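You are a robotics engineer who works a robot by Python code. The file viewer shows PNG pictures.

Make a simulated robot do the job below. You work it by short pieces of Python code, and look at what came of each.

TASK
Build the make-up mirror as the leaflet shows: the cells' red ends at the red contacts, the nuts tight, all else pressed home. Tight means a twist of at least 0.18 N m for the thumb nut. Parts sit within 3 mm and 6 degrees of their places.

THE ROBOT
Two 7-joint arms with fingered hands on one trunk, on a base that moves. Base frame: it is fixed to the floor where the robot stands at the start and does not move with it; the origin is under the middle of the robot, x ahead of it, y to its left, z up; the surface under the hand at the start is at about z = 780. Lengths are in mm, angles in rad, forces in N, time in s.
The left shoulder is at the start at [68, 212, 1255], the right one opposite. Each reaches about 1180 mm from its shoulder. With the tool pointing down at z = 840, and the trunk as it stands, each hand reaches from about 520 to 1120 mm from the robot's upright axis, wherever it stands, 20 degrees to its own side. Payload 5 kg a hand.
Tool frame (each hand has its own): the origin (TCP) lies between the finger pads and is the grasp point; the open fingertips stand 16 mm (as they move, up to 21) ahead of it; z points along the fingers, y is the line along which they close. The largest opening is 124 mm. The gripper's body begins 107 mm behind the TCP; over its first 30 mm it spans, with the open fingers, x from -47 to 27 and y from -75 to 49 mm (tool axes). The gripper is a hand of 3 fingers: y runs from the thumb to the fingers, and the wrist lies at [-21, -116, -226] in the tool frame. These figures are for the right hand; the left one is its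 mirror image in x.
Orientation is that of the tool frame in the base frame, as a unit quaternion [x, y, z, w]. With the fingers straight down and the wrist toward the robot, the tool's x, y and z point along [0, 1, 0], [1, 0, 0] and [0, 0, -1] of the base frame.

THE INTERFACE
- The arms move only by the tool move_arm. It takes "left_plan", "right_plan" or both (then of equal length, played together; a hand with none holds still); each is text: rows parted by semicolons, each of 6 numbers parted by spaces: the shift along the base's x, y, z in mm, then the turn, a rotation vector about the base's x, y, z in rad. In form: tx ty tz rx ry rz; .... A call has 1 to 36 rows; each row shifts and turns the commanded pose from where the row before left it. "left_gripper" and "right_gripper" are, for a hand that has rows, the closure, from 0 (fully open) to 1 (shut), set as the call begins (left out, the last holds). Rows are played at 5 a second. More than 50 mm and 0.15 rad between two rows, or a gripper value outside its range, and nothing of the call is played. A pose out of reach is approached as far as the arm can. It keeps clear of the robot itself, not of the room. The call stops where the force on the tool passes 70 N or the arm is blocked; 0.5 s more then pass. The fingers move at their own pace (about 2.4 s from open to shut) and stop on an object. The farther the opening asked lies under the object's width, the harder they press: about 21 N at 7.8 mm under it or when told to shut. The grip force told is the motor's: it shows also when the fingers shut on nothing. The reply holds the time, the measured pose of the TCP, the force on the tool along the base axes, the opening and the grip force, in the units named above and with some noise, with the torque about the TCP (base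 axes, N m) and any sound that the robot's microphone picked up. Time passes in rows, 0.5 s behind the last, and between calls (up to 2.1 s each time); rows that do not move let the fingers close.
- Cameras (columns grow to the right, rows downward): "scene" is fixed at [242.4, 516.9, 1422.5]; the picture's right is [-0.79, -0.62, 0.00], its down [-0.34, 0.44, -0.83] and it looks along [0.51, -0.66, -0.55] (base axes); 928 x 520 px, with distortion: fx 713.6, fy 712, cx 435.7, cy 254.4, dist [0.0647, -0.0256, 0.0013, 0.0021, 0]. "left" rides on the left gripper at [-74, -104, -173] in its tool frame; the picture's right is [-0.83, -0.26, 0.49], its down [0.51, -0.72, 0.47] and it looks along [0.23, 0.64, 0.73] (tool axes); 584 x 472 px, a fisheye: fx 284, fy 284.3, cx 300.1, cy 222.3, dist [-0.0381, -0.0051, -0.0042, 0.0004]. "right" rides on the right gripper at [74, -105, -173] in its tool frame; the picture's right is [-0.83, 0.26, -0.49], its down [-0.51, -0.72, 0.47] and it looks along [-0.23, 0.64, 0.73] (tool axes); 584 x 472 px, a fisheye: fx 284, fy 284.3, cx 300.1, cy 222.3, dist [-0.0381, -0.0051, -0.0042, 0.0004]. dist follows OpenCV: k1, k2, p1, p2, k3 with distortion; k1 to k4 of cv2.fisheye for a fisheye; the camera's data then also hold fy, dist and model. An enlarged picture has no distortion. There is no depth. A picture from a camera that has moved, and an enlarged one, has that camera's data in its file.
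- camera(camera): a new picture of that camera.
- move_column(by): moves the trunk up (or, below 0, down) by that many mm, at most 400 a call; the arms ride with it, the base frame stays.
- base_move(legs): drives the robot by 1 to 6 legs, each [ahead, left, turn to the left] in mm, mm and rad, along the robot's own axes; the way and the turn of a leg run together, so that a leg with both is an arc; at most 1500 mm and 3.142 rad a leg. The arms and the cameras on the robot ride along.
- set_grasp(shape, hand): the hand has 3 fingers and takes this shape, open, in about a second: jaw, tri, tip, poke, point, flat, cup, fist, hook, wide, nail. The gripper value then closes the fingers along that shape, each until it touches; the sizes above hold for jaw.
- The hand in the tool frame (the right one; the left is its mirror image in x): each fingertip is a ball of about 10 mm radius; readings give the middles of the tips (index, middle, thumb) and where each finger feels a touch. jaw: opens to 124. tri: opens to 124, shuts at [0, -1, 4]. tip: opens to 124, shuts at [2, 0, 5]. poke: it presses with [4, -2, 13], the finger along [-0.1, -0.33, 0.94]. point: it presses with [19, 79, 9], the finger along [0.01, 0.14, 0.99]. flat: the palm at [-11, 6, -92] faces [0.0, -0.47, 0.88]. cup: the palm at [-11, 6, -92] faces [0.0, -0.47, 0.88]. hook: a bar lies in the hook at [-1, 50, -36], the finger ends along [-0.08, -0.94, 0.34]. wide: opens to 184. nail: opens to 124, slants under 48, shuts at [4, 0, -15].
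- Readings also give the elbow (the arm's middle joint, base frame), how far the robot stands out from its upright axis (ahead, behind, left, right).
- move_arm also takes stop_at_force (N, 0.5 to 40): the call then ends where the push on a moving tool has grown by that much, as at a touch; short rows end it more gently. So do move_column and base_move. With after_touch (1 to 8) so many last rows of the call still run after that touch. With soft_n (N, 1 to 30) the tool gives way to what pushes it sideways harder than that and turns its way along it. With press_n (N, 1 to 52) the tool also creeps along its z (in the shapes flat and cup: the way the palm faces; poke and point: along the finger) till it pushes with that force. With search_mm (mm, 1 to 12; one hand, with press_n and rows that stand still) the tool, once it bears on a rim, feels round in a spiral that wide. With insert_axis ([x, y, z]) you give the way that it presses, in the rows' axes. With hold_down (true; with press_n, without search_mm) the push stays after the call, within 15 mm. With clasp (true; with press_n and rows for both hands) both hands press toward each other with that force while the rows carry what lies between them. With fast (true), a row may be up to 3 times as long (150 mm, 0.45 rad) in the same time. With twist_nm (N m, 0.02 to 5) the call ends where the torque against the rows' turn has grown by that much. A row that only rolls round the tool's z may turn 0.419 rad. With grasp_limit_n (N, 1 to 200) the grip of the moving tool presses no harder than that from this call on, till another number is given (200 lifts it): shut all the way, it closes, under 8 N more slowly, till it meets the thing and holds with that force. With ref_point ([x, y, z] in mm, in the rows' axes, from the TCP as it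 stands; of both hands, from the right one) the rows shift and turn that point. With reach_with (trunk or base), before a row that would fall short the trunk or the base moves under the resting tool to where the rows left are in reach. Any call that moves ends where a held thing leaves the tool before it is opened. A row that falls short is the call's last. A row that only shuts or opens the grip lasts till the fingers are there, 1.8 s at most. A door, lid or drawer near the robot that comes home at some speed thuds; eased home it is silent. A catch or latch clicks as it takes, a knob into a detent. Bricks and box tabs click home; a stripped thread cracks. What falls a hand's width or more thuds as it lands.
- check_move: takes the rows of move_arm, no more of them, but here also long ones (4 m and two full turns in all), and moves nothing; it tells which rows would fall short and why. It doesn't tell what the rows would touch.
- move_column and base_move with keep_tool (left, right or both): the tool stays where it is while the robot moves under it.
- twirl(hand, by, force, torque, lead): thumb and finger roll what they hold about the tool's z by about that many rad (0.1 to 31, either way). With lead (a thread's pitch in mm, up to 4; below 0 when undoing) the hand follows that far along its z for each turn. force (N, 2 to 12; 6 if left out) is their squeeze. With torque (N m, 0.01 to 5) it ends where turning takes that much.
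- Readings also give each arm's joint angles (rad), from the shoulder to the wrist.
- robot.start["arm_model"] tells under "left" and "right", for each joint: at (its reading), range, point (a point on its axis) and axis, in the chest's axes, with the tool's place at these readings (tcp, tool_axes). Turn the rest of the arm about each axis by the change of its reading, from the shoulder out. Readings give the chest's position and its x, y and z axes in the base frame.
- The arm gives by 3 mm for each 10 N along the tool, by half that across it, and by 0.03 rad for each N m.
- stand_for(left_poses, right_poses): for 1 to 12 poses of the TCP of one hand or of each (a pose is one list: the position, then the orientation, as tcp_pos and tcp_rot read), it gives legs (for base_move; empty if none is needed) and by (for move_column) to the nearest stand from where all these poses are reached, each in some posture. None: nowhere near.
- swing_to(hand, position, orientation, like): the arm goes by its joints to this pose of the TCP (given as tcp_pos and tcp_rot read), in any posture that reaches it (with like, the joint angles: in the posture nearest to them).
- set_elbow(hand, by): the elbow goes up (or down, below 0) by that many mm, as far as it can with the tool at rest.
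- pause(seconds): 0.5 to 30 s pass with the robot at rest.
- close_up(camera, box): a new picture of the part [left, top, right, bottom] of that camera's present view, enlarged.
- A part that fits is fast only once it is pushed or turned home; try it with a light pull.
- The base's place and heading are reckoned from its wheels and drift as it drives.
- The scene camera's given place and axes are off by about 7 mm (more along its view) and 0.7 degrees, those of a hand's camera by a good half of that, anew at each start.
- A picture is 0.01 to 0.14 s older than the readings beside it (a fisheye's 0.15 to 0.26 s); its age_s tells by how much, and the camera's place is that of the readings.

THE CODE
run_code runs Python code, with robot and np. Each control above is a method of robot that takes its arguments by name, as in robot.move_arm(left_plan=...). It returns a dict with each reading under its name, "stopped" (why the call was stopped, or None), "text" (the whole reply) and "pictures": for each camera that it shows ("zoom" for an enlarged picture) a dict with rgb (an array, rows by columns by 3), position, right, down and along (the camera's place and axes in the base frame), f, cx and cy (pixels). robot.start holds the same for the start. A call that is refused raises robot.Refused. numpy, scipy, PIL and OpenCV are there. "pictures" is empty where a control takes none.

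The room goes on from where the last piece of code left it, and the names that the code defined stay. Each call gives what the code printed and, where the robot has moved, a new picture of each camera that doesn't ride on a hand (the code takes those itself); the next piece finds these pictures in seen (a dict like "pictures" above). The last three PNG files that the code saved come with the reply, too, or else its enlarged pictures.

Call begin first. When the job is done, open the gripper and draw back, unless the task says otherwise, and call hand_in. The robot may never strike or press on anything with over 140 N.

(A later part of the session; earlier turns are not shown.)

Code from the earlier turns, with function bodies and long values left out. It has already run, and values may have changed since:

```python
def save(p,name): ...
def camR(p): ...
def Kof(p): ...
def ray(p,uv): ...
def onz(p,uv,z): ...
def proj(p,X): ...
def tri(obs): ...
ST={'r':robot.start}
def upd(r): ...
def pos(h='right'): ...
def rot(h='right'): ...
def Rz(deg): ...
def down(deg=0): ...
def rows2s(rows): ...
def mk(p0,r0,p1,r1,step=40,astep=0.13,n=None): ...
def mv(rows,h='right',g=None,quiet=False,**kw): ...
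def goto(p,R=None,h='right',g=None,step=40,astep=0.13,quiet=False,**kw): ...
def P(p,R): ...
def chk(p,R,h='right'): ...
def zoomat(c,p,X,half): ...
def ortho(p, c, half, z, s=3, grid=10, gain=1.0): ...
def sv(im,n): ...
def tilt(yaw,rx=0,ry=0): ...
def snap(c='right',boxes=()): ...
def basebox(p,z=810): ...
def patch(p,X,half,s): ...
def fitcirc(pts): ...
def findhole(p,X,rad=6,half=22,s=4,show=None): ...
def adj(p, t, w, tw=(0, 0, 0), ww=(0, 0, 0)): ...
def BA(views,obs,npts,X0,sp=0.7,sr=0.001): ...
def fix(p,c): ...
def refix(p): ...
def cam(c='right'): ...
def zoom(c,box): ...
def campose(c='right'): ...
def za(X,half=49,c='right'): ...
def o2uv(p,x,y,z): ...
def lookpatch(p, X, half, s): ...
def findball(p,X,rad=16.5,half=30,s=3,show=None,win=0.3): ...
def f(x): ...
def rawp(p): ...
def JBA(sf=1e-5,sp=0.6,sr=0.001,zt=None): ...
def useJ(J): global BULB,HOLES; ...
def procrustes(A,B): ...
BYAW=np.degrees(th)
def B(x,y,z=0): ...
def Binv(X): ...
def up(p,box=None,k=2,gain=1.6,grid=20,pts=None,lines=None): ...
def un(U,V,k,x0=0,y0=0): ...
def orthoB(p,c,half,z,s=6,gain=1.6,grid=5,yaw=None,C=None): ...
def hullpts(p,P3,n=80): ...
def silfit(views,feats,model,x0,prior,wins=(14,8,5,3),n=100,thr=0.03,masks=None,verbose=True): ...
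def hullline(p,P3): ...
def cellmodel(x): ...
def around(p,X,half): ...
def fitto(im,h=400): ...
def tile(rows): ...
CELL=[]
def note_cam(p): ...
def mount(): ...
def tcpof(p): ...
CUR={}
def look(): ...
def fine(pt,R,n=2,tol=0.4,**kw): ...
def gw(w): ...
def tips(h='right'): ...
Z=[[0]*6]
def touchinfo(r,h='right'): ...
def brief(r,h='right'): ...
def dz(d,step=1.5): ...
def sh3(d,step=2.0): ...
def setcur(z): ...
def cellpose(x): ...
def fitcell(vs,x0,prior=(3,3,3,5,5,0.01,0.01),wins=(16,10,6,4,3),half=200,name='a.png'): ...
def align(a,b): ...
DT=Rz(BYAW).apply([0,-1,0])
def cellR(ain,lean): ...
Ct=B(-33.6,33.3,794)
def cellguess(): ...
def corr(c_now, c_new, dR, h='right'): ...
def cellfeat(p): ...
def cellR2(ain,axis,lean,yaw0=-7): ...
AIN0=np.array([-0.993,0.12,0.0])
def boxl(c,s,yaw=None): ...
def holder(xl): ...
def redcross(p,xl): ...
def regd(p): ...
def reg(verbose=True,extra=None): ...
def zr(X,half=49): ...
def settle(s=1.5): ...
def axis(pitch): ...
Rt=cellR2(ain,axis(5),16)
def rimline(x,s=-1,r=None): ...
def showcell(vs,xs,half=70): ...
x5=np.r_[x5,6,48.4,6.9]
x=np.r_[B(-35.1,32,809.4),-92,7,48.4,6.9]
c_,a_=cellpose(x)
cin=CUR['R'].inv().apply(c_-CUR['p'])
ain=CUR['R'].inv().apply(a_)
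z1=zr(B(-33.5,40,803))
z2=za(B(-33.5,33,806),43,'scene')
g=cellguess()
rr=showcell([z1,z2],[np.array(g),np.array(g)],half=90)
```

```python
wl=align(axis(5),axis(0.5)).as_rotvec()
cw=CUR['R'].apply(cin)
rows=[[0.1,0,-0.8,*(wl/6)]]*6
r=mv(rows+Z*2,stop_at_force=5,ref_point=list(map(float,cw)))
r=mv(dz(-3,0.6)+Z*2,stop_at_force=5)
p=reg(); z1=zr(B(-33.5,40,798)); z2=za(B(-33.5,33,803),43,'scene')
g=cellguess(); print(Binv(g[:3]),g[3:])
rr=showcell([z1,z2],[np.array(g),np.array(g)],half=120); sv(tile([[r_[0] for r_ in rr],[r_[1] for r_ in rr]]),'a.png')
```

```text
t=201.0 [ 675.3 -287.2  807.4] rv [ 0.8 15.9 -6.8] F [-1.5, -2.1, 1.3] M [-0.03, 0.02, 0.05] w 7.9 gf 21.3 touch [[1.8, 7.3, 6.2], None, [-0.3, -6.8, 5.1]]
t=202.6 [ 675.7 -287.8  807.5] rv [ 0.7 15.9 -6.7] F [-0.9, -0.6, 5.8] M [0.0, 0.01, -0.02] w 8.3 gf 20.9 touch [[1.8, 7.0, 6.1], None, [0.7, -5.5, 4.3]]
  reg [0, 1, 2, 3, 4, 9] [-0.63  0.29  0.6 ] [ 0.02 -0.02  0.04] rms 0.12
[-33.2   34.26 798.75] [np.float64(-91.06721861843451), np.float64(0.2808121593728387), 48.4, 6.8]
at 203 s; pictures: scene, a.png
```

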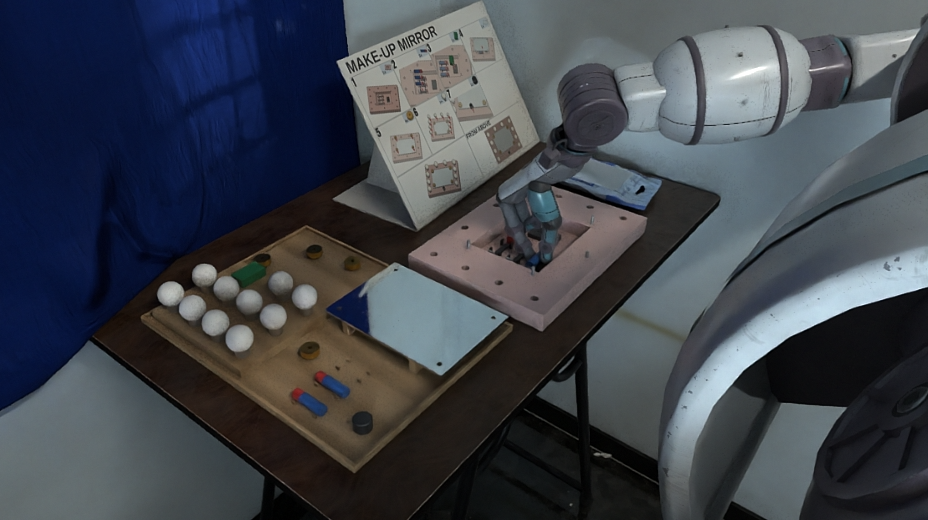

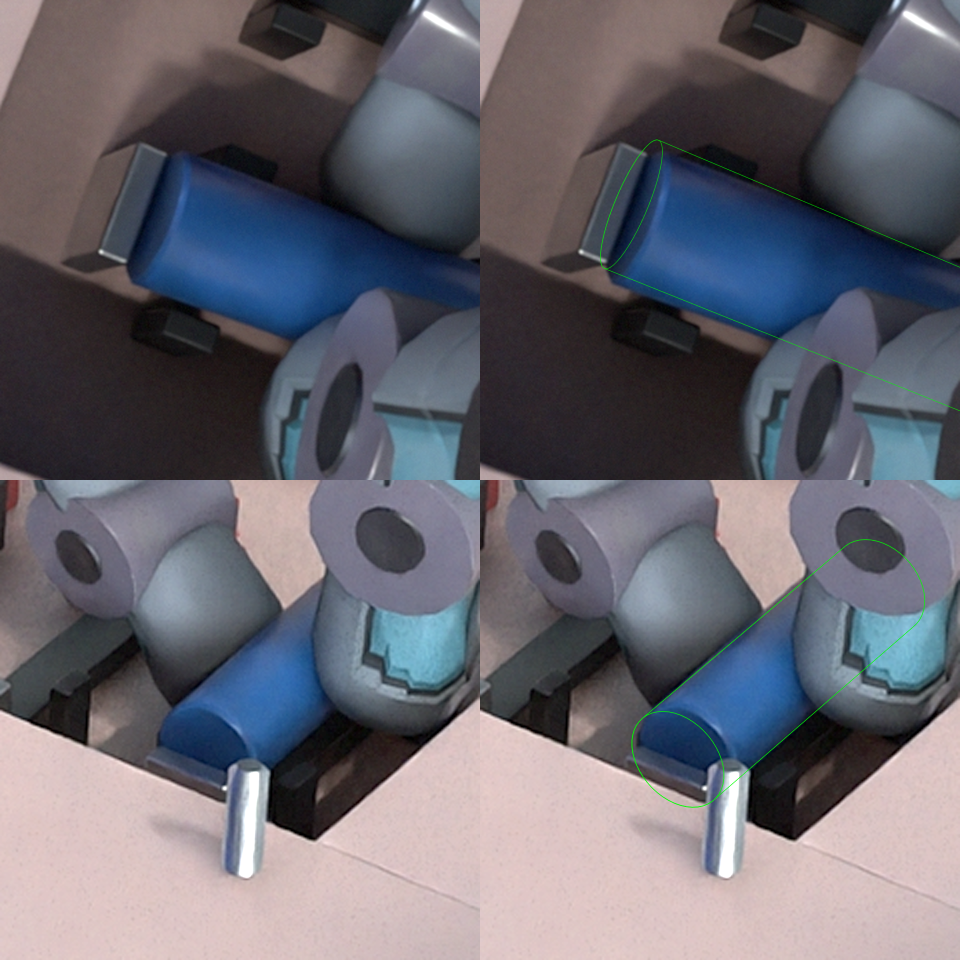

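```python
r=mv(dz(1.2,1.2)+Z*4,g=gw(18)); print(tips())
r=mv(sh3(-CUR['R'].apply([0,0,1])*24,3)+Z)
def presscell(xl,lean,Fs=(8,14,20),zc=798.5):
    Rp=cellR([-0.99,0.12,0.0],lean)
    Pp=B(xl,33,zc)-Rp.apply([1.5,-1.0,19.5])
    goto(Pp+[0,0,14],Rp,g=1.0,step=6,astep=0.06,quiet=True,grasp_limit_n=200); settle(1.5)
    p=reg(); d=Pp+[0,0,6]-CUR['p']; print(d)
    mv(sh3(d,3)+Z,quiet=True)
    r=mv(dz(-14,1.0),stop_at_force=3)
    for F_ in Fs: r=mv(Z*6,press_n=F_,insert_axis=[0,0,-1])
presscell(-33.5,3)
z2=za(Ct+[0,0,5],43,'scene'); save(z2,'a.png')
```

```text
t=204.1 [ 674.4 -287.6  805.4] rv [ 0.8 15.9 -6.8] F [0.2, 0.4, 0.7] M [0.02, 0.0, 0.01] w 23.4 gf 8.9 touch [[6.3, 19.7, 16.0], None, None]
[[  2.   17.8   4.4]
 [-11.7  -2.4 -70.8]
 [  0.4 -19.6   2.2]]
t=205.7 [ 677.2 -288.2  817.6] rv [ 0.8 15.9 -6.8] F [-0.4, 0.4, -0.5] M [-0.01, 0.02, -0.01] w 15.6 gf 7.3 touch None
    >> stopped in row 6 (right hand): the held thing left the tool; the commanded pose is now the measured one
  reg [0, 1, 2, 3, 9] [0.64 0.89 0.48] [ 0.02 -0.03 -0.05] rms 0.18
[-1.26  1.62 -6.66]
t=211.2 [ 673.4 -286.1  819.8] rv [-0.4  3.  -8.1] F [0.8, 0.2, 1.6] M [0.01, -0.04, -0.01] w 0.0 gf 21.1 touch None
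    >> stopped in row 7 (right hand): the force on the tool changed by as much as was asked
t=212.9 [ 673.8 -286.6  817.5] rv [-0.5  2.9 -7.9] F [1.2, 1.6, 7.0] M [0.0, -0.04, 0.0] w 0.0 gf 10.9 touch [[1.8, 1.4, 8.7], None, None]
t=214.6 [ 673.6 -288.   813.3] rv [-0.6  2.7 -8. ] F [3.0, -0.2, 12.3] M [0.03, -0.04, -0.02] w 0.0 gf 5.0 touch [[3.1, 0.4, 8.2], None, None]
    >> heard: snap
t=216.0 [ 675.8 -286.6  813. ] rv [-0.6  2.5 -8. ] F [5.4, -0.3, 18.8] M [0.03, -0.02, -0.02] w 0.0 gf 4.7 touch [[2.9, 1.4, 9.0], None, None]
at 216 s; pictures: scene, a.png
```

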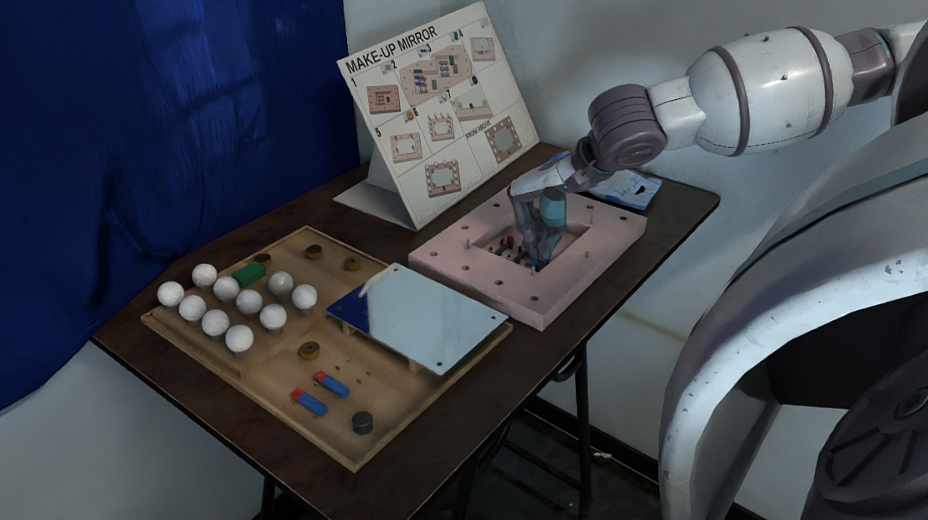

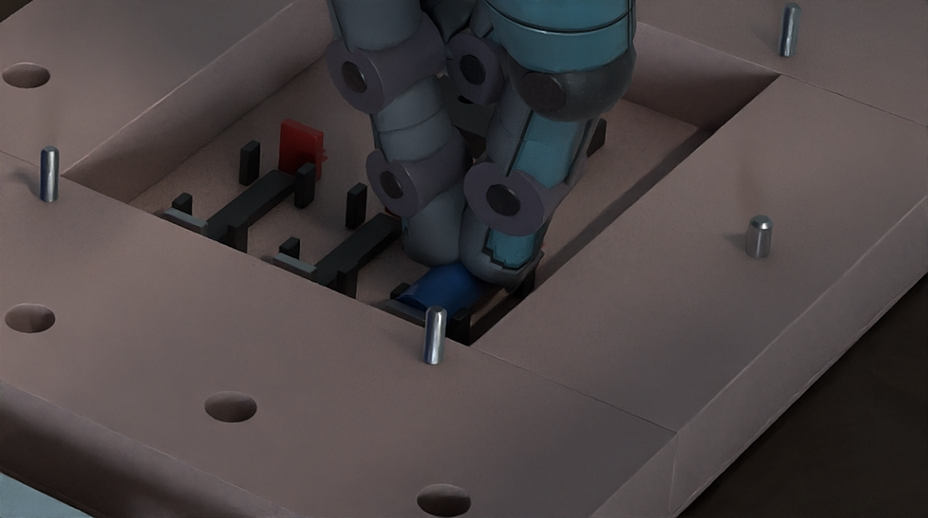

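```python
mv(dz(70,12),quiet=True)
def pickcell(c):
    Rg=down(81.5); Pg=np.r_[c[:2],802.0]-Rg.apply([1.5,-0.5,0])
    goto(Pg+[0,0,80],Rg,g=gw(21),quiet=True); goto(Pg+[0,0,14],Rg,step=15,quiet=True); settle(2.5)
    z1=za(c[:3],49); setcur(z1)
    x=silfit([z1],[cellfeat(z1)],lambda v:cellmodel([v[0],v[1],c[2],c[3],0,48.4,6.8]),c[:2],[3,3],wins=(20,12,6,4),n=200,thr=0.06)
    d=np.r_[x,802.0]-Rg.apply([1.5,-0.5,0])-CUR['p']; print('offset',d,tips())
    mv(sh3([d[0],d[1],-2],2)+Z,quiet=True)
    r=mv(dz(-18,1.5),stop_at_force=2)
    r=mv(Z*3,press_n=2.5)
    r=mv(Z*8,g=1.0,grasp_limit_n=6,press_n=2.5); print(tips())
    r=mv(dz(20,4)+Z*2); print(tips())
    z1=za(pos()-[0,0,8],49); z2=za(pos(),45,'scene'); setcur(z1)
    x=fitcell([z1,z2],[*(CUR['p']+CUR['R'].apply([2,-1,11.5])),-1,0,48.4,6.8])
    c_,a_=cellpose(x); return CUR['R'].inv().apply(c_-CUR['p']),CUR['R'].inv().apply(a_)
cin,ain=pickcell(CELL[1]); print(cin,ain)
```

```text
fit [740.24  91.7 ] n [132] medres 0.35
offset [ -0.47  -1.85 -15.47] [[  1.6  20.5   6. ]
 [-12.3  -3.7 -56.7]
 [  0.  -20.6   3.9]]
t=228.1 [742.9  92.4 802.9] rv [ 0.   0.  81.4] F [0.4, -0.3, -0.1] M [0.01, 0.04, 0.01] w 18.2 gf 0.1 touch None
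    >> stopped in row 10 (right hand): the force on the tool changed by as much as was asked
t=228.9 [742.9  92.7 802.6] rv [ 0.3 -0.1 81.4] F [0.1, -0.2, 3.9] M [0.08, 0.0, 0.01] w 18.2 gf 0.1 touch [[6.1, 21.9, 17.0], None, [4.1, -26.0, 17.1]]
t=231.0 [742.7  92.5 803.4] rv [ 0.2 -0.2 81.4] F [1.0, 2.5, 2.9] M [0.05, 0.01, -0.03] w 4.6 gf 6.1 touch [[3.7, 9.6, 9.7], None, [0.1, -6.3, 6.8]]
[[  3.5  14.8   6.5]
 [-13.2  -3.7 -70.3]
 [ -0.4 -12.5   4.3]]
t=232.5 [742.8  92.4 821.8] rv [ 0.1 -0.1 81.4] F [-1.0, 0.1, 0.0] M [-0.01, -0.01, -0.04] w 3.9 gf 6.1 touch [[1.6, 7.0, 8.6], None, [0.9, -5.5, 7.4]]
[[  3.5  14.8   6.5]
 [-13.4  -3.6 -70.8]
 [ -0.4 -12.5   4.3]]
fit [739.71  91.75 810.56  -1.62  -0.25  48.4    6.73] n [108, 136] medres 0.66
[ 2.08 -1.24 12.07] [-0.99  0.12  0.01]
at 233 s; pictures: scene, a.png
```

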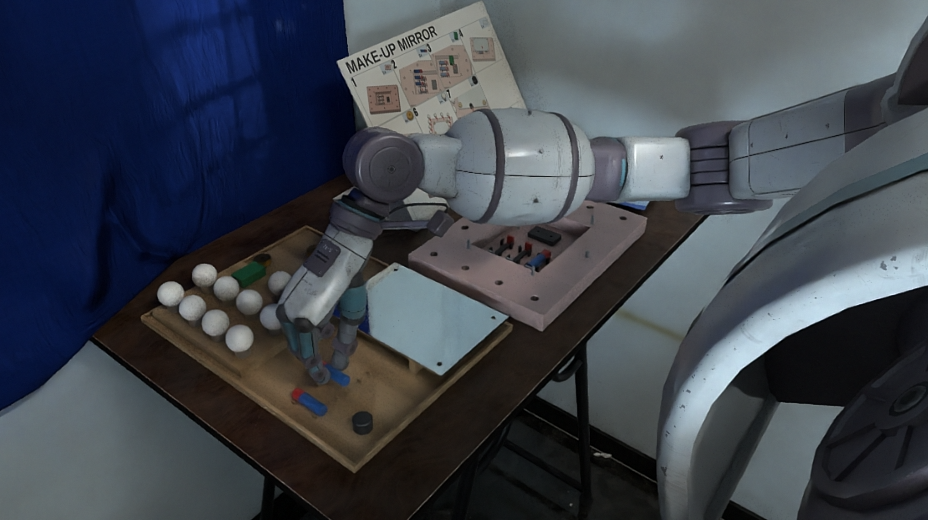

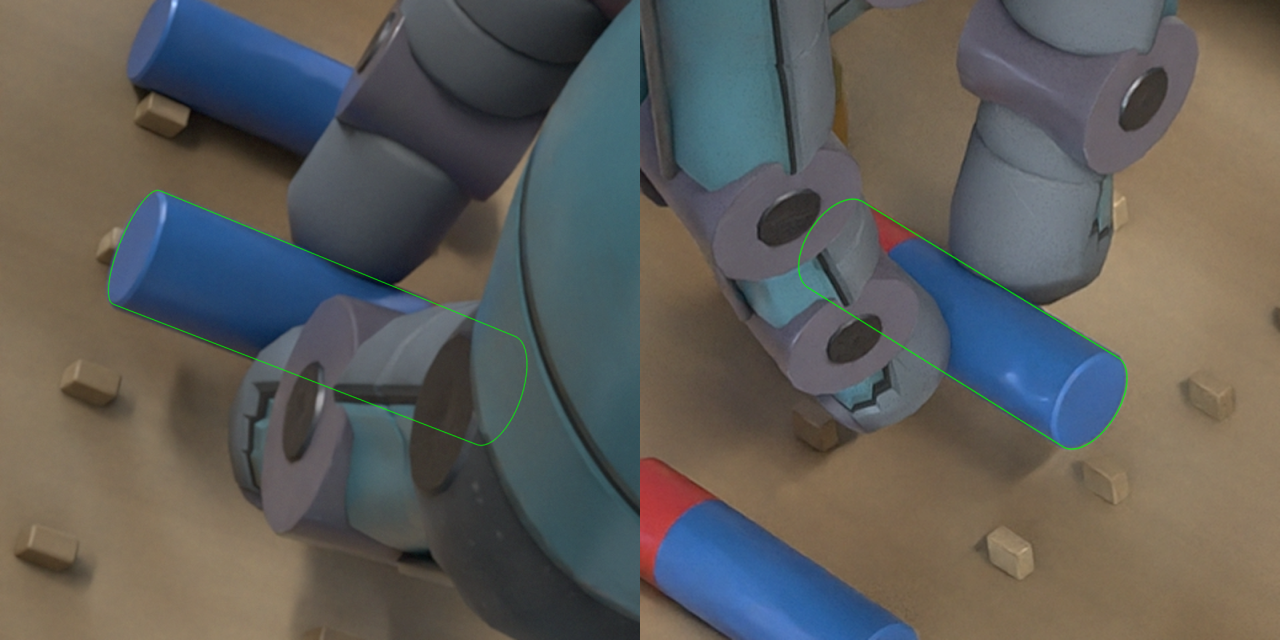

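```python
def hovercell(xl,lean,pitch=4.5):
    global x,z1,z2
    Rt=cellR2(ain,axis(pitch),lean); C=B(xl,31.5,812)
    mv(dz(65,15),quiet=True)
    goto(C+[0,0,65]-Rt.apply(cin),Rt,step=30,astep=0.12,quiet=True)
    goto(C+[0,0,2]-Rt.apply(cin),Rt,step=10,quiet=True); settle(2.5); brief(ST['r'])
    p=reg(); z1=zr(B(xl,40,808)); z2=za(B(xl,33,812),43,'scene')
    g=cellguess(); print(Binv(g[:3]),np.array(g[3:]))
    x=silfit([z1,z2],[cellfeat(p) for p in (z1,z2)],lambda v:cellmodel([*v[:4],g[4],48.4,6.8]),g[:4],[2,2,2,4],wins=(14,8,5,3),n=200,thr=0.06); x=np.r_[x,g[4],48.4,6.8]; print(Binv(x[:3]),x[3]-BYAW)
    rr=showcell([z1,z2],[np.array(g),np.array(g),x],half=90); sv(tile([[r_[0] for r_ in rr],[r_[1] for r_ in rr]]),'a.png')
hovercell(34.5,-10)
```

```text
t=241.3 [ 739.  -291.5  824. ] rv [ -4.8 -10.3  -7.8] F [0.0, 0.8, -0.1] M [0.03, 0.01, 0.01] w 4.1 gf 6.3 touch [[2.6, 6.2, 8.0], None, [1.1, -5.2, 8.4]]
  reg [0, 1, 2, 3, 4, 8, 9] [-0.88 -0.55  0.31] [-0.01 -0.01 -0.09] rms 0.23
[ 34.03  29.52 813.84] [-91.24   5.17  48.4    6.8 ]
fit [ 739.64 -291.48  812.73  -93.21] n [112, 117] medres 0.75
[ 34.08  29.72 812.73] -92.05174548555664
at 241 s; pictures: scene, a.png
```

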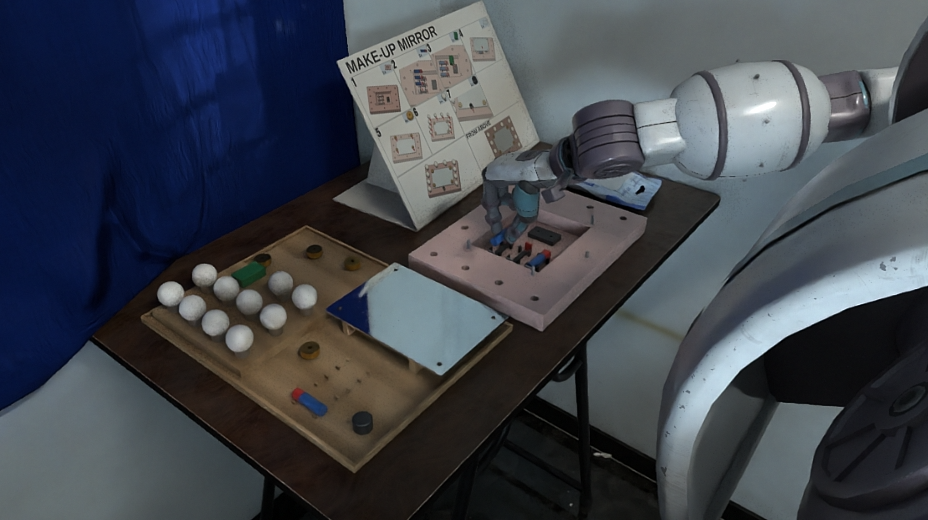

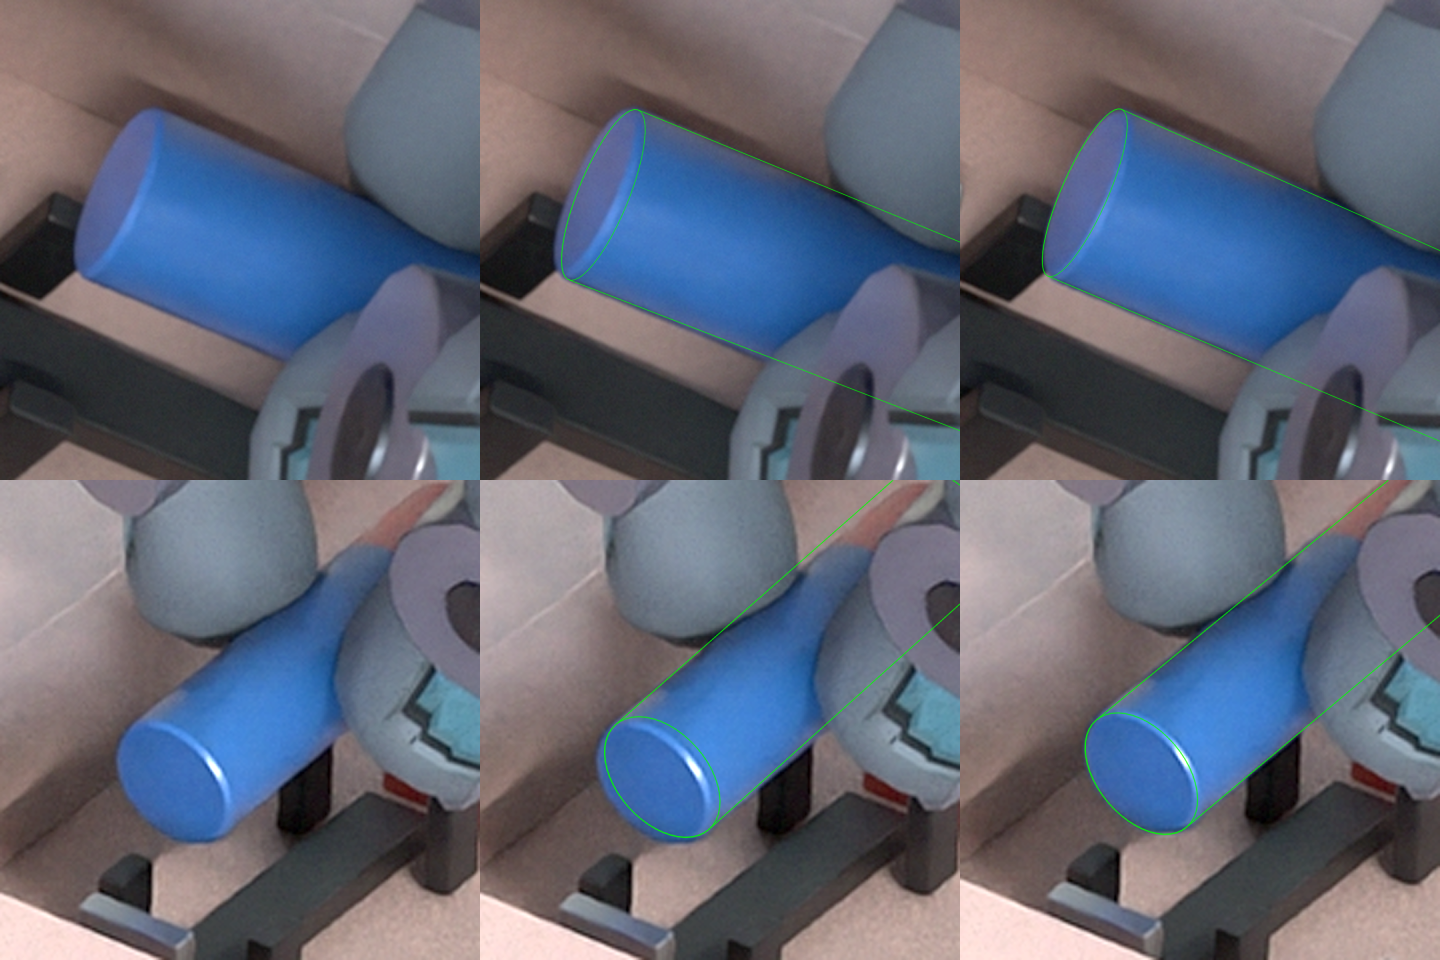

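```python
def lowercell(xl):
    global cin,ain,z1,z2,x
    c_,a_=cellpose(x); cin=CUR['R'].inv().apply(c_-CUR['p']); ain=CUR['R'].inv().apply(a_)
    r=mv(corr(c_,B(xl,31.6,808),align(a_,axis(5)))+Z*3,quiet=True)
    r=mv(dz(-3.2,0.8)+Z*2,stop_at_force=2)
    p=reg(); g=cellguess(); c=Binv(g[:3]); print(c,np.array(g[3:]))
    r=mv(sh3(B(xl,min(c[1],32.3),804.4)-np.array(g[:3]),0.6)+Z*2,stop_at_force=2)
    F0=np.array(mv(Z*5)['right_ft_force'])
    for i in range(int((35.2-min(c[1],32.3))/0.5)):
        r=mv(sh3(-DT*0.5,0.5)+Z*4)
        if r['right_ft_force'][1]<-0.9: break
    p=reg(); z1=zr(B(xl,40,803)); z2=za(B(xl,33,806),43,'scene')
    g=cellguess(); print(Binv(g[:3]),np.array(g[3:]))
    rr=showcell([z1,z2],[np.array(g),np.array(g)],half=90); sv(tile([[r_[0] for r_ in rr],[r_[1] for r_ in rr]]),'a.png')
lowercell(34.4)
```

```text
t=243.9 [ 739.2 -289.1  818.2] rv [ -4.4 -10.1  -5.8] F [0.6, 1.2, -0.9] M [-0.01, 0.02, 0.01] w 3.8 gf 5.6 touch [[1.3, 6.8, 8.8], None, [1.5, -6.3, 7.9]]
  reg [1, 2, 3, 4, 7, 8, 9] [ 0.18  0.16 -0.38] [-0.03  0.    0.03] rms 0.17
[ 34.33  32.98 804.9 ] [-91.18   4.97  48.4    6.8 ]
t=244.9 [ 739.4 -289.3  816.4] rv [ -4.4 -10.1  -5.8] F [0.1, 0.4, 0.1] M [-0.01, -0.01, 0.02] w 3.8 gf 6.1 touch [[2.3, 7.3, 7.8], None, [0.6, -6.5, 8.3]]
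t=246.0 [ 739.4 -289.3  816.4] rv [ -4.5 -10.1  -5.8] F [0.0, -0.1, -0.2] M [0.01, 0.0, 0.03] w 3.8 gf 6.1 touch [[2.1, 7.3, 8.4], None, [0.5, -5.8, 8.3]]
t=247.1 [ 739.  -289.6  815.9] rv [ -4.5 -10.1  -5.8] F [0.4, -0.3, -0.4] M [0.01, -0.01, -0.01] w 3.8 gf 5.9 touch [[1.5, 6.6, 7.7], None, [1.0, -5.6, 7.9]]
t=248.2 [ 740.8 -287.6  815.6] rv [ -4.5 -10.1  -5.8] F [0.1, 1.3, 0.2] M [0.02, 0.0, 0.02] w 3.8 gf 6.1 touch [[2.5, 7.7, 8.1], None, [1.4, -6.1, 7.8]]
t=249.3 [ 740.9 -287.7  815.6] rv [ -4.5 -10.1  -5.8] F [-0.8, 0.7, -0.5] M [-0.04, 0.03, 0.03] w 3.7 gf 6.1 touch [[1.9, 6.8, 8.1], None, [1.1, -5.8, 8.6]]
t=250.4 [ 739.8 -286.9  815.9] rv [ -4.5 -10.1  -5.8] F [-0.4, 0.0, -0.3] M [0.0, 0.01, 0.0] w 3.7 gf 6.2 touch [[1.6, 5.6, 8.4], None, [1.8, -6.6, 7.7]]
t=251.5 [ 740.8 -286.3  816.2] rv [ -4.5 -10.1  -5.8] F [-0.2, -1.7, 0.3] M [-0.04, 0.01, 0.03] w 3.7 gf 5.5 touch [[1.9, 5.9, 7.6], None, [1.3, -5.9, 8.1]]
  reg [0, 1, 2, 3, 4] [-0.69 -0.24  1.22] [-0.01 -0.03 -0.07] rms 0.21
[ 35.05  34.63 803.93] [-91.21   4.93  48.4    6.8 ]
at 252 s; pictures: scene, a.png
```

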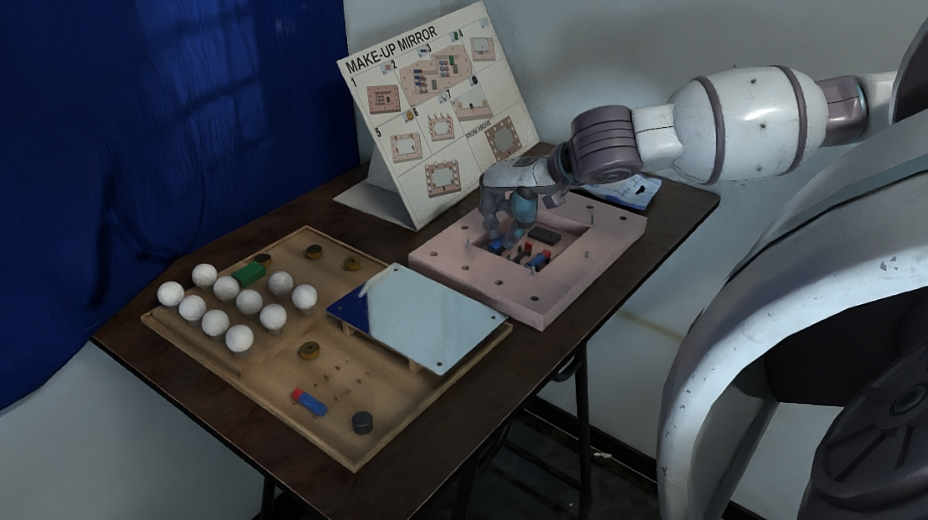

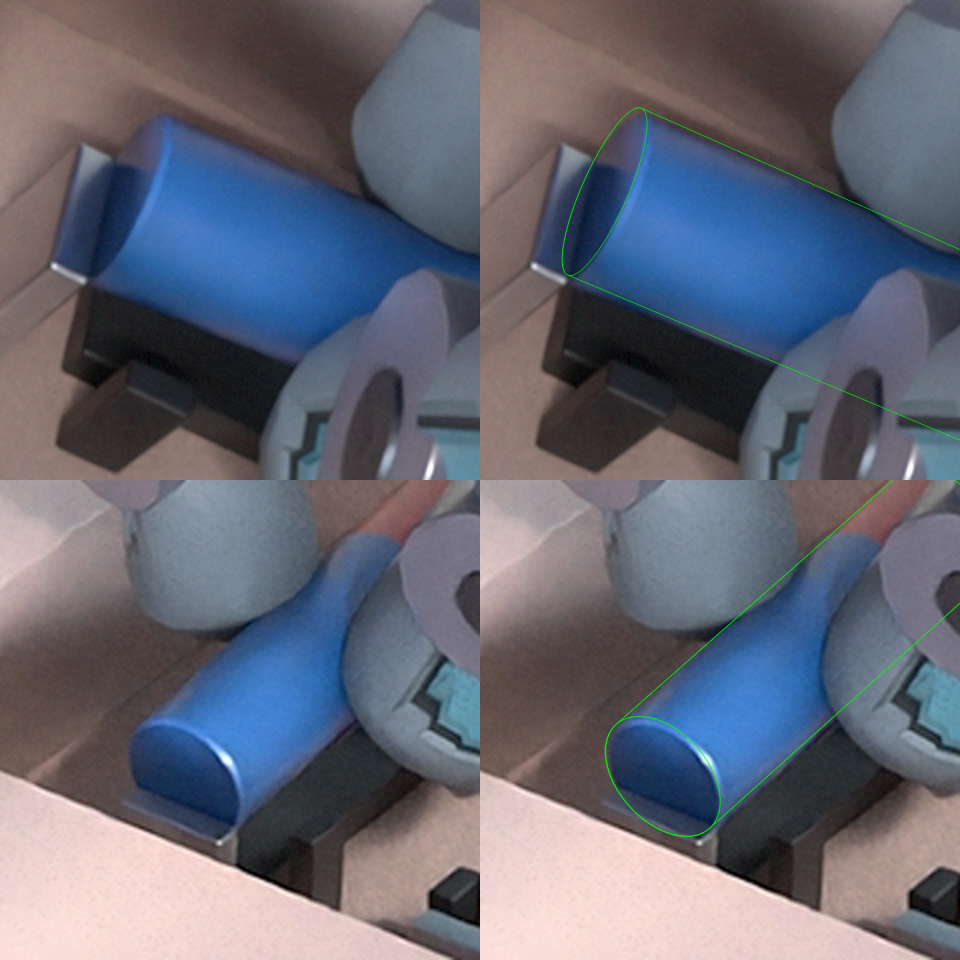

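```python
def seatcell(xl):
    global z1,z2
    wl=align(axis(5),axis(1)).as_rotvec(); cw=CUR['R'].apply(cin)
    rows=[[-0.1,-0.08,-0.8,*(wl/6)]]*6
    r=mv(rows+Z*2,stop_at_force=4,ref_point=list(map(float,cw)))
    if not r['stopped']: r=mv(dz(-2.4,0.6)+Z*2,stop_at_force=3)
    p=reg(); z1=zr(B(xl,40,798)); z2=za(B(xl,33,803),43,'scene')
    g=cellguess(); print(Binv(g[:3]),np.array(g[3:]))
    rr=showcell([z1,z2],[np.array(g),np.array(g)],half=120); sv(tile([[r_[0] for r_ in rr],[r_[1] for r_ in rr]]),'a.png')
seatcell(34.4)
```

```text
t=253.3 [ 739.7 -287.7  812.5] rv [-0.5 -9.9 -6.2] F [1.0, 0.5, 1.7] M [0.01, -0.02, 0.01] w 5.5 gf 5.0 touch [[2.3, 6.6, 8.9], None, [1.0, -6.2, 8.1]]
t=255.0 [ 740.  -287.6  812. ] rv [-0.6 -9.8 -6.2] F [-0.5, -0.5, 1.0] M [-0.01, 0.03, 0.01] w 5.7 gf 5.1 touch [[1.4, 6.7, 7.9], None, [1.0, -6.0, 7.9]]
    >> stopped in row 6 (right hand): the force on the tool changed by as much as was asked
  reg [0, 1, 2, 3, 4] [-0.43  0.43  0.7 ] [-0.01 -0.03 -0.04] rms 0.21
[ 34.19  34.28 799.68] [-91.26   1.02  48.4    6.8 ]
at 255 s; pictures: scene, a.png
```

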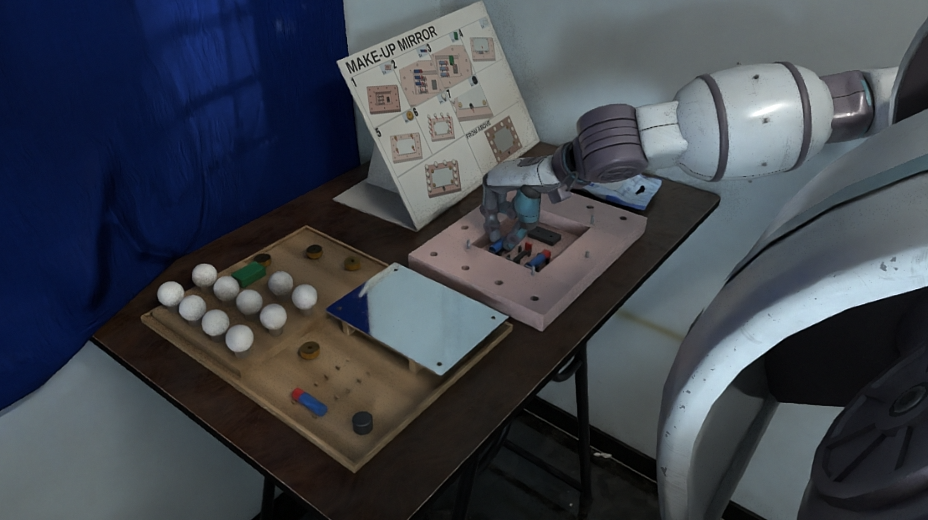

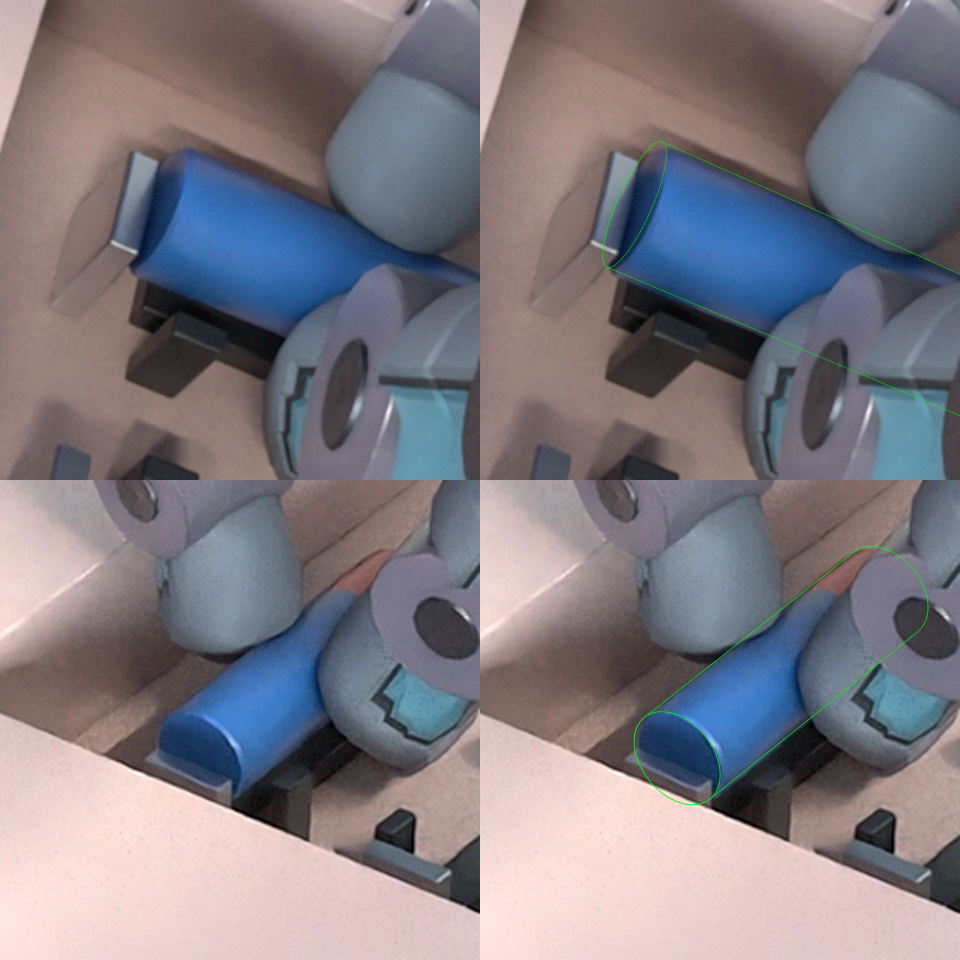

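```python
r=mv(Z*5,g=gw(17)); print(tips())
r=mv(sh3(-CUR['R'].apply([0,0,1])*18,3)+Z)
presscell(34.5,-3,Fs=(8,15,18),zc=799.5)
mv(dz(50,10),quiet=True)
z2=za(B(0,20,797),43,'scene'); save(z2,'a.png')
```

```text
t=257.2 [ 740.3 -288.4  811.7] rv [-0.6 -9.8 -6.2] F [-0.2, 0.0, 0.3] M [0.02, 0.0, 0.02] w 15.9 gf 0.0 touch None
[[  2.4  17.7   5.5]
 [-13.2  -4.  -58.7]
 [ -0.6 -19.    3.9]]
t=259.1 [ 736.6 -288.5  827.7] rv [-0.6 -9.8 -6.2] F [0.5, 0.4, -0.2] M [0.02, 0.01, -0.01] w 15.8 gf 0.2 touch None
  reg [0, 1, 2, 3, 4, 9] [-0.    0.14 -0.06] [-0.01  0.    0.  ] rms 0.11
[-0.35 -0.47 -9.02]
t=265.9 [ 741.8 -289.5  820.3] rv [ 0.3 -3.4 -8.3] F [-0.6, -0.2, 1.4] M [0.01, -0.01, 0.01] w 0.0 gf 20.9 touch None
    >> stopped in row 8 (right hand): the force on the tool changed by as much as was asked
t=267.3 [ 742.7 -289.7  818. ] rv [ 0.3 -3.6 -8.2] F [0.0, 0.3, 8.2] M [-0.02, 0.04, -0.01] w 0.0 gf 20.9 touch None
t=269.0 [ 740.7 -289.6  812.7] rv [ 0.4 -3.8 -8.1] F [1.9, -0.5, 15.4] M [0.03, 0.01, 0.02] w 0.0 gf 5.0 touch [[2.7, -0.8, 8.1], None, None]
    >> heard: snap
t=270.4 [ 741.  -289.9  812.5] rv [ 0.6 -3.8 -8.1] F [1.6, 0.8, 16.9] M [0.04, -0.01, -0.03] w 0.0 gf 5.1 touch [[3.1, 0.6, 10.2], None, None]
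at 272 s; pictures: scene, a.png
```

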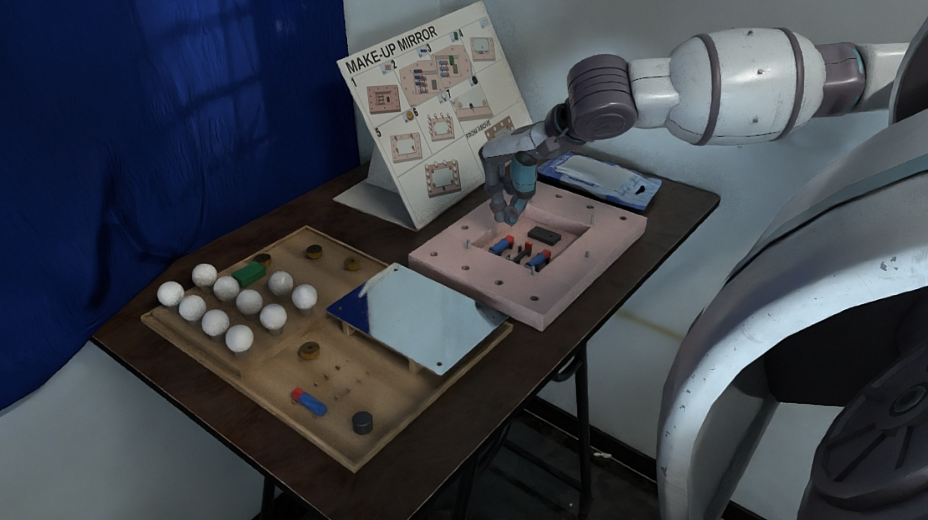

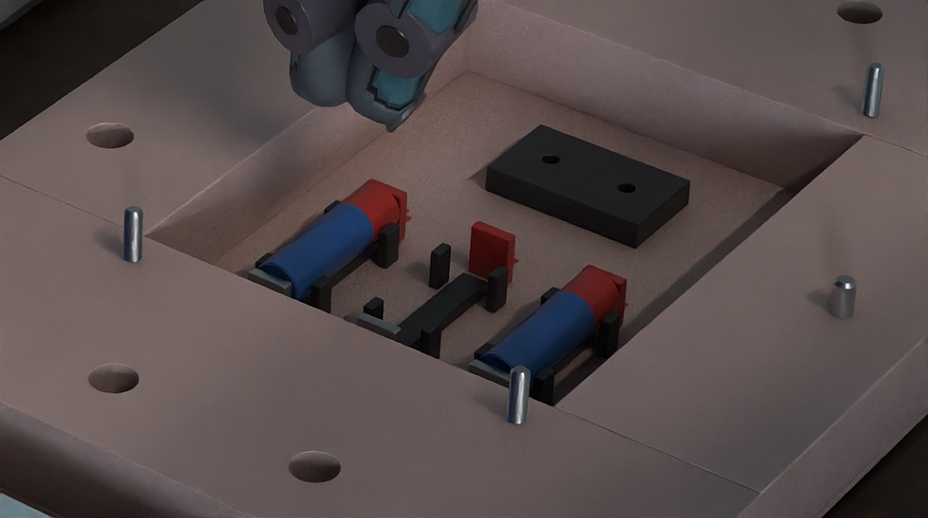

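```python
mv(dz(30,10),quiet=True)
cin,ain=pickcell(CELL[0]); print(cin,ain)
assert 9<cin[2]<14 and ST['r']['right_grip_force']>4
hovercell(0.5,0)
```

```text
fit [741.2  131.91] n [135] medres 0.34
offset [ -0.14  -0.9  -16.49] [[  1.1  19.5   5.9]
 [-13.2  -5.  -57. ]
 [  0.1 -21.1   4.4]]
t=284.1 [744.2 132.  803.8] rv [ 0.4  0.  81.7] F [-0.1, -0.2, 0.4] M [-0.01, -0.02, 0.04] w 19.0 gf 0.0 touch [[5.5, 23.2, 17.0], None, None]
    >> stopped in row 12 (right hand): the force on the tool changed by as much as was asked
t=285.2 [744.6 132.  803.6] rv [ 0.4  0.  81.7] F [1.2, -0.2, 2.5] M [0.07, 0.0, -0.01] w 18.7 gf 0.0 touch [[6.1, 21.6, 16.8], None, None]
t=287.4 [744.7 132.4 804. ] rv [ 0.4  0.  81.7] F [0.5, 0.5, 3.7] M [0.03, 0.0, 0.0] w 3.2 gf 5.8 touch [[3.6, 9.0, 10.1], None, [1.3, -5.9, 6.9]]
[[  2.5  13.7   5.9]
 [-11.5  -3.4 -70.3]
 [  0.3 -14.5   4. ]]
t=288.8 [744.6 132.2 822.4] rv [ 0.4  0.  81.7] F [0.5, 0.3, -0.3] M [0.02, 0.02, -0.02] w 2.9 gf 6.1 touch [[2.6, 7.0, 7.3], None, [2.1, -6.2, 6.8]]
[[  2.5  13.7   5.9]
 [-11.8  -3.7 -70.9]
 [  0.3 -14.5   4. ]]
fit [741.31 130.07 809.86  -2.21  -0.16  48.4    6.72] n [102, 137] medres 0.58
[ 1.95 -1.74 12.  ] [-0.99  0.11  0.  ]
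t=297.9 [ 708.6 -291.5  825.1] rv [-4.7 -0.5 -7.5] F [0.1, -1.2, -0.1] M [0.0, 0.0, -0.01] w 4.4 gf 5.6 touch [[2.0, 7.0, 8.0], None, [0.2, -6.7, 7.3]]
  reg [0, 1, 2, 3, 4, 8, 9] [-0.58  0.29 -0.69] [-0.02 -0.01 -0.03] rms 0.21
[  1.07  29.98 813.88] [-91.44   4.82  48.4    6.8 ]
fit [ 706.64 -290.62  813.22  -90.57] n [115, 119] medres 1.67
[  1.08  29.91 813.22] -89.40933205207315
at 298 s; pictures: scene, a.png
```

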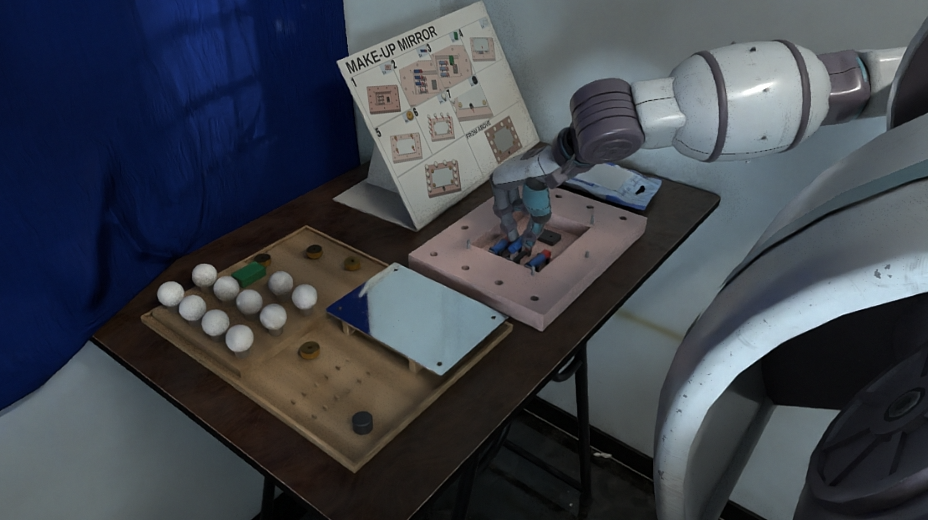

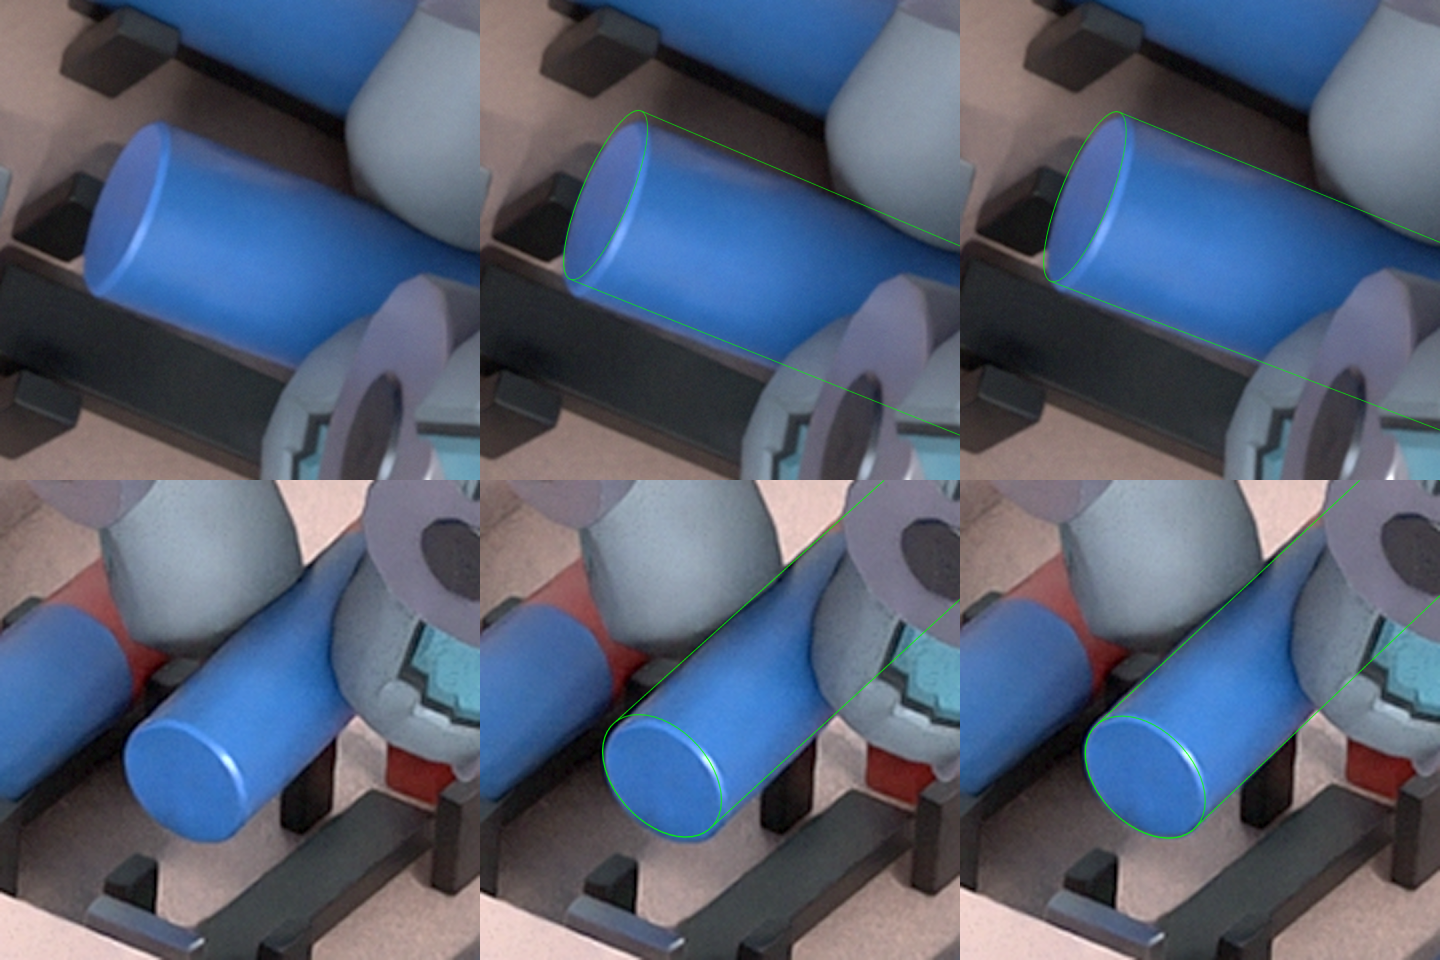

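```python
x=np.r_[B(0.4,29.8,813.2),BYAW-90,4.8,48.4,6.8]
lowercell(0.5)
```

```text
t=300.3 [ 708.9 -289.   818.2] rv [-4.7 -0.5 -7.5] F [0.0, 1.0, 0.2] M [0.0, -0.02, -0.01] w 4.4 gf 6.3 touch [[2.3, 5.5, 7.8], None, [0.6, -5.7, 7.3]]
  reg [0, 1, 2, 3, 4, 9] [-0.14  0.1   0.43] [-0.04 -0.02  0.04] rms 0.19
[  0.7   31.33 805.99] [-91.11   4.79  48.4    6.8 ]
t=301.5 [ 708.3 -289.3  816.9] rv [-4.7 -0.5 -7.5] F [0.5, -0.3, -0.8] M [0.02, 0.0, 0.03] w 4.4 gf 5.6 touch [[1.4, 6.8, 7.8], None, [1.1, -5.8, 7.6]]
t=302.6 [ 708.3 -289.4  816.9] rv [-4.7 -0.5 -7.5] F [-0.8, 0.5, 0.9] M [-0.03, 0.01, 0.01] w 4.4 gf 6.0 touch [[2.2, 6.6, 8.3], None, [0.6, -6.6, 6.8]]
t=303.7 [ 708.3 -289.4  816.9] rv [-4.7 -0.5 -7.5] F [0.0, 0.7, -0.5] M [-0.01, 0.03, 0.02] w 4.4 gf 6.3 touch [[2.3, 5.5, 7.4], None, [1.1, -6.3, 6.4]]
t=304.8 [ 706.8 -289.   815.7] rv [-4.7 -0.5 -7.5] F [-0.4, 0.0, -0.6] M [0.01, -0.01, 0.03] w 4.4 gf 6.3 touch [[1.5, 4.7, 7.6], None, [1.6, -6.7, 7.0]]
t=305.9 [ 706.8 -289.   815.7] rv [-4.7 -0.5 -7.5] F [0.3, 0.4, -0.1] M [-0.01, -0.01, -0.01] w 4.4 gf 5.9 touch [[1.7, 5.7, 8.0], None, [1.7, -6.2, 6.3]]
t=307.0 [ 708.4 -287.1  815.2] rv [-4.7 -0.5 -7.5] F [-0.3, 0.0, -0.2] M [0.0, -0.02, -0.01] w 4.4 gf 5.5 touch [[2.7, 6.2, 7.9], None, [0.9, -6.3, 6.7]]
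t=308.1 [ 707.2 -287.2  817. ] rv [-4.7 -0.5 -7.5] F [-0.5, -0.1, -0.2] M [0.02, -0.01, 0.0] w 4.4 gf 6.5 touch [[3.1, 6.1, 8.0], None, [1.0, -5.5, 6.8]]
t=309.2 [ 708.5 -285.1  815.3] rv [-4.7 -0.5 -7.5] F [-0.5, 0.3, -0.7] M [-0.02, 0.0, -0.01] w 4.4 gf 5.9 touch [[2.1, 5.2, 7.8], None, [1.5, -5.9, 7.2]]
t=310.3 [ 708.4 -285.3  815.4] rv [-4.7 -0.5 -7.5] F [-1.0, -1.3, 0.4] M [0.01, -0.02, 0.0] w 4.4 gf 6.0 touch [[1.6, 5.8, 7.9], None, [0.9, -6.1, 7.2]]
  reg [0, 1, 2, 3, 4, 8, 9] [0.4  0.57 0.55] [ 0.   -0.03 -0.03] rms 0.26
[  0.27  34.42 804.26] [-91.13   4.83  48.4    6.8 ]
at 310 s; pictures: scene, a.png
```

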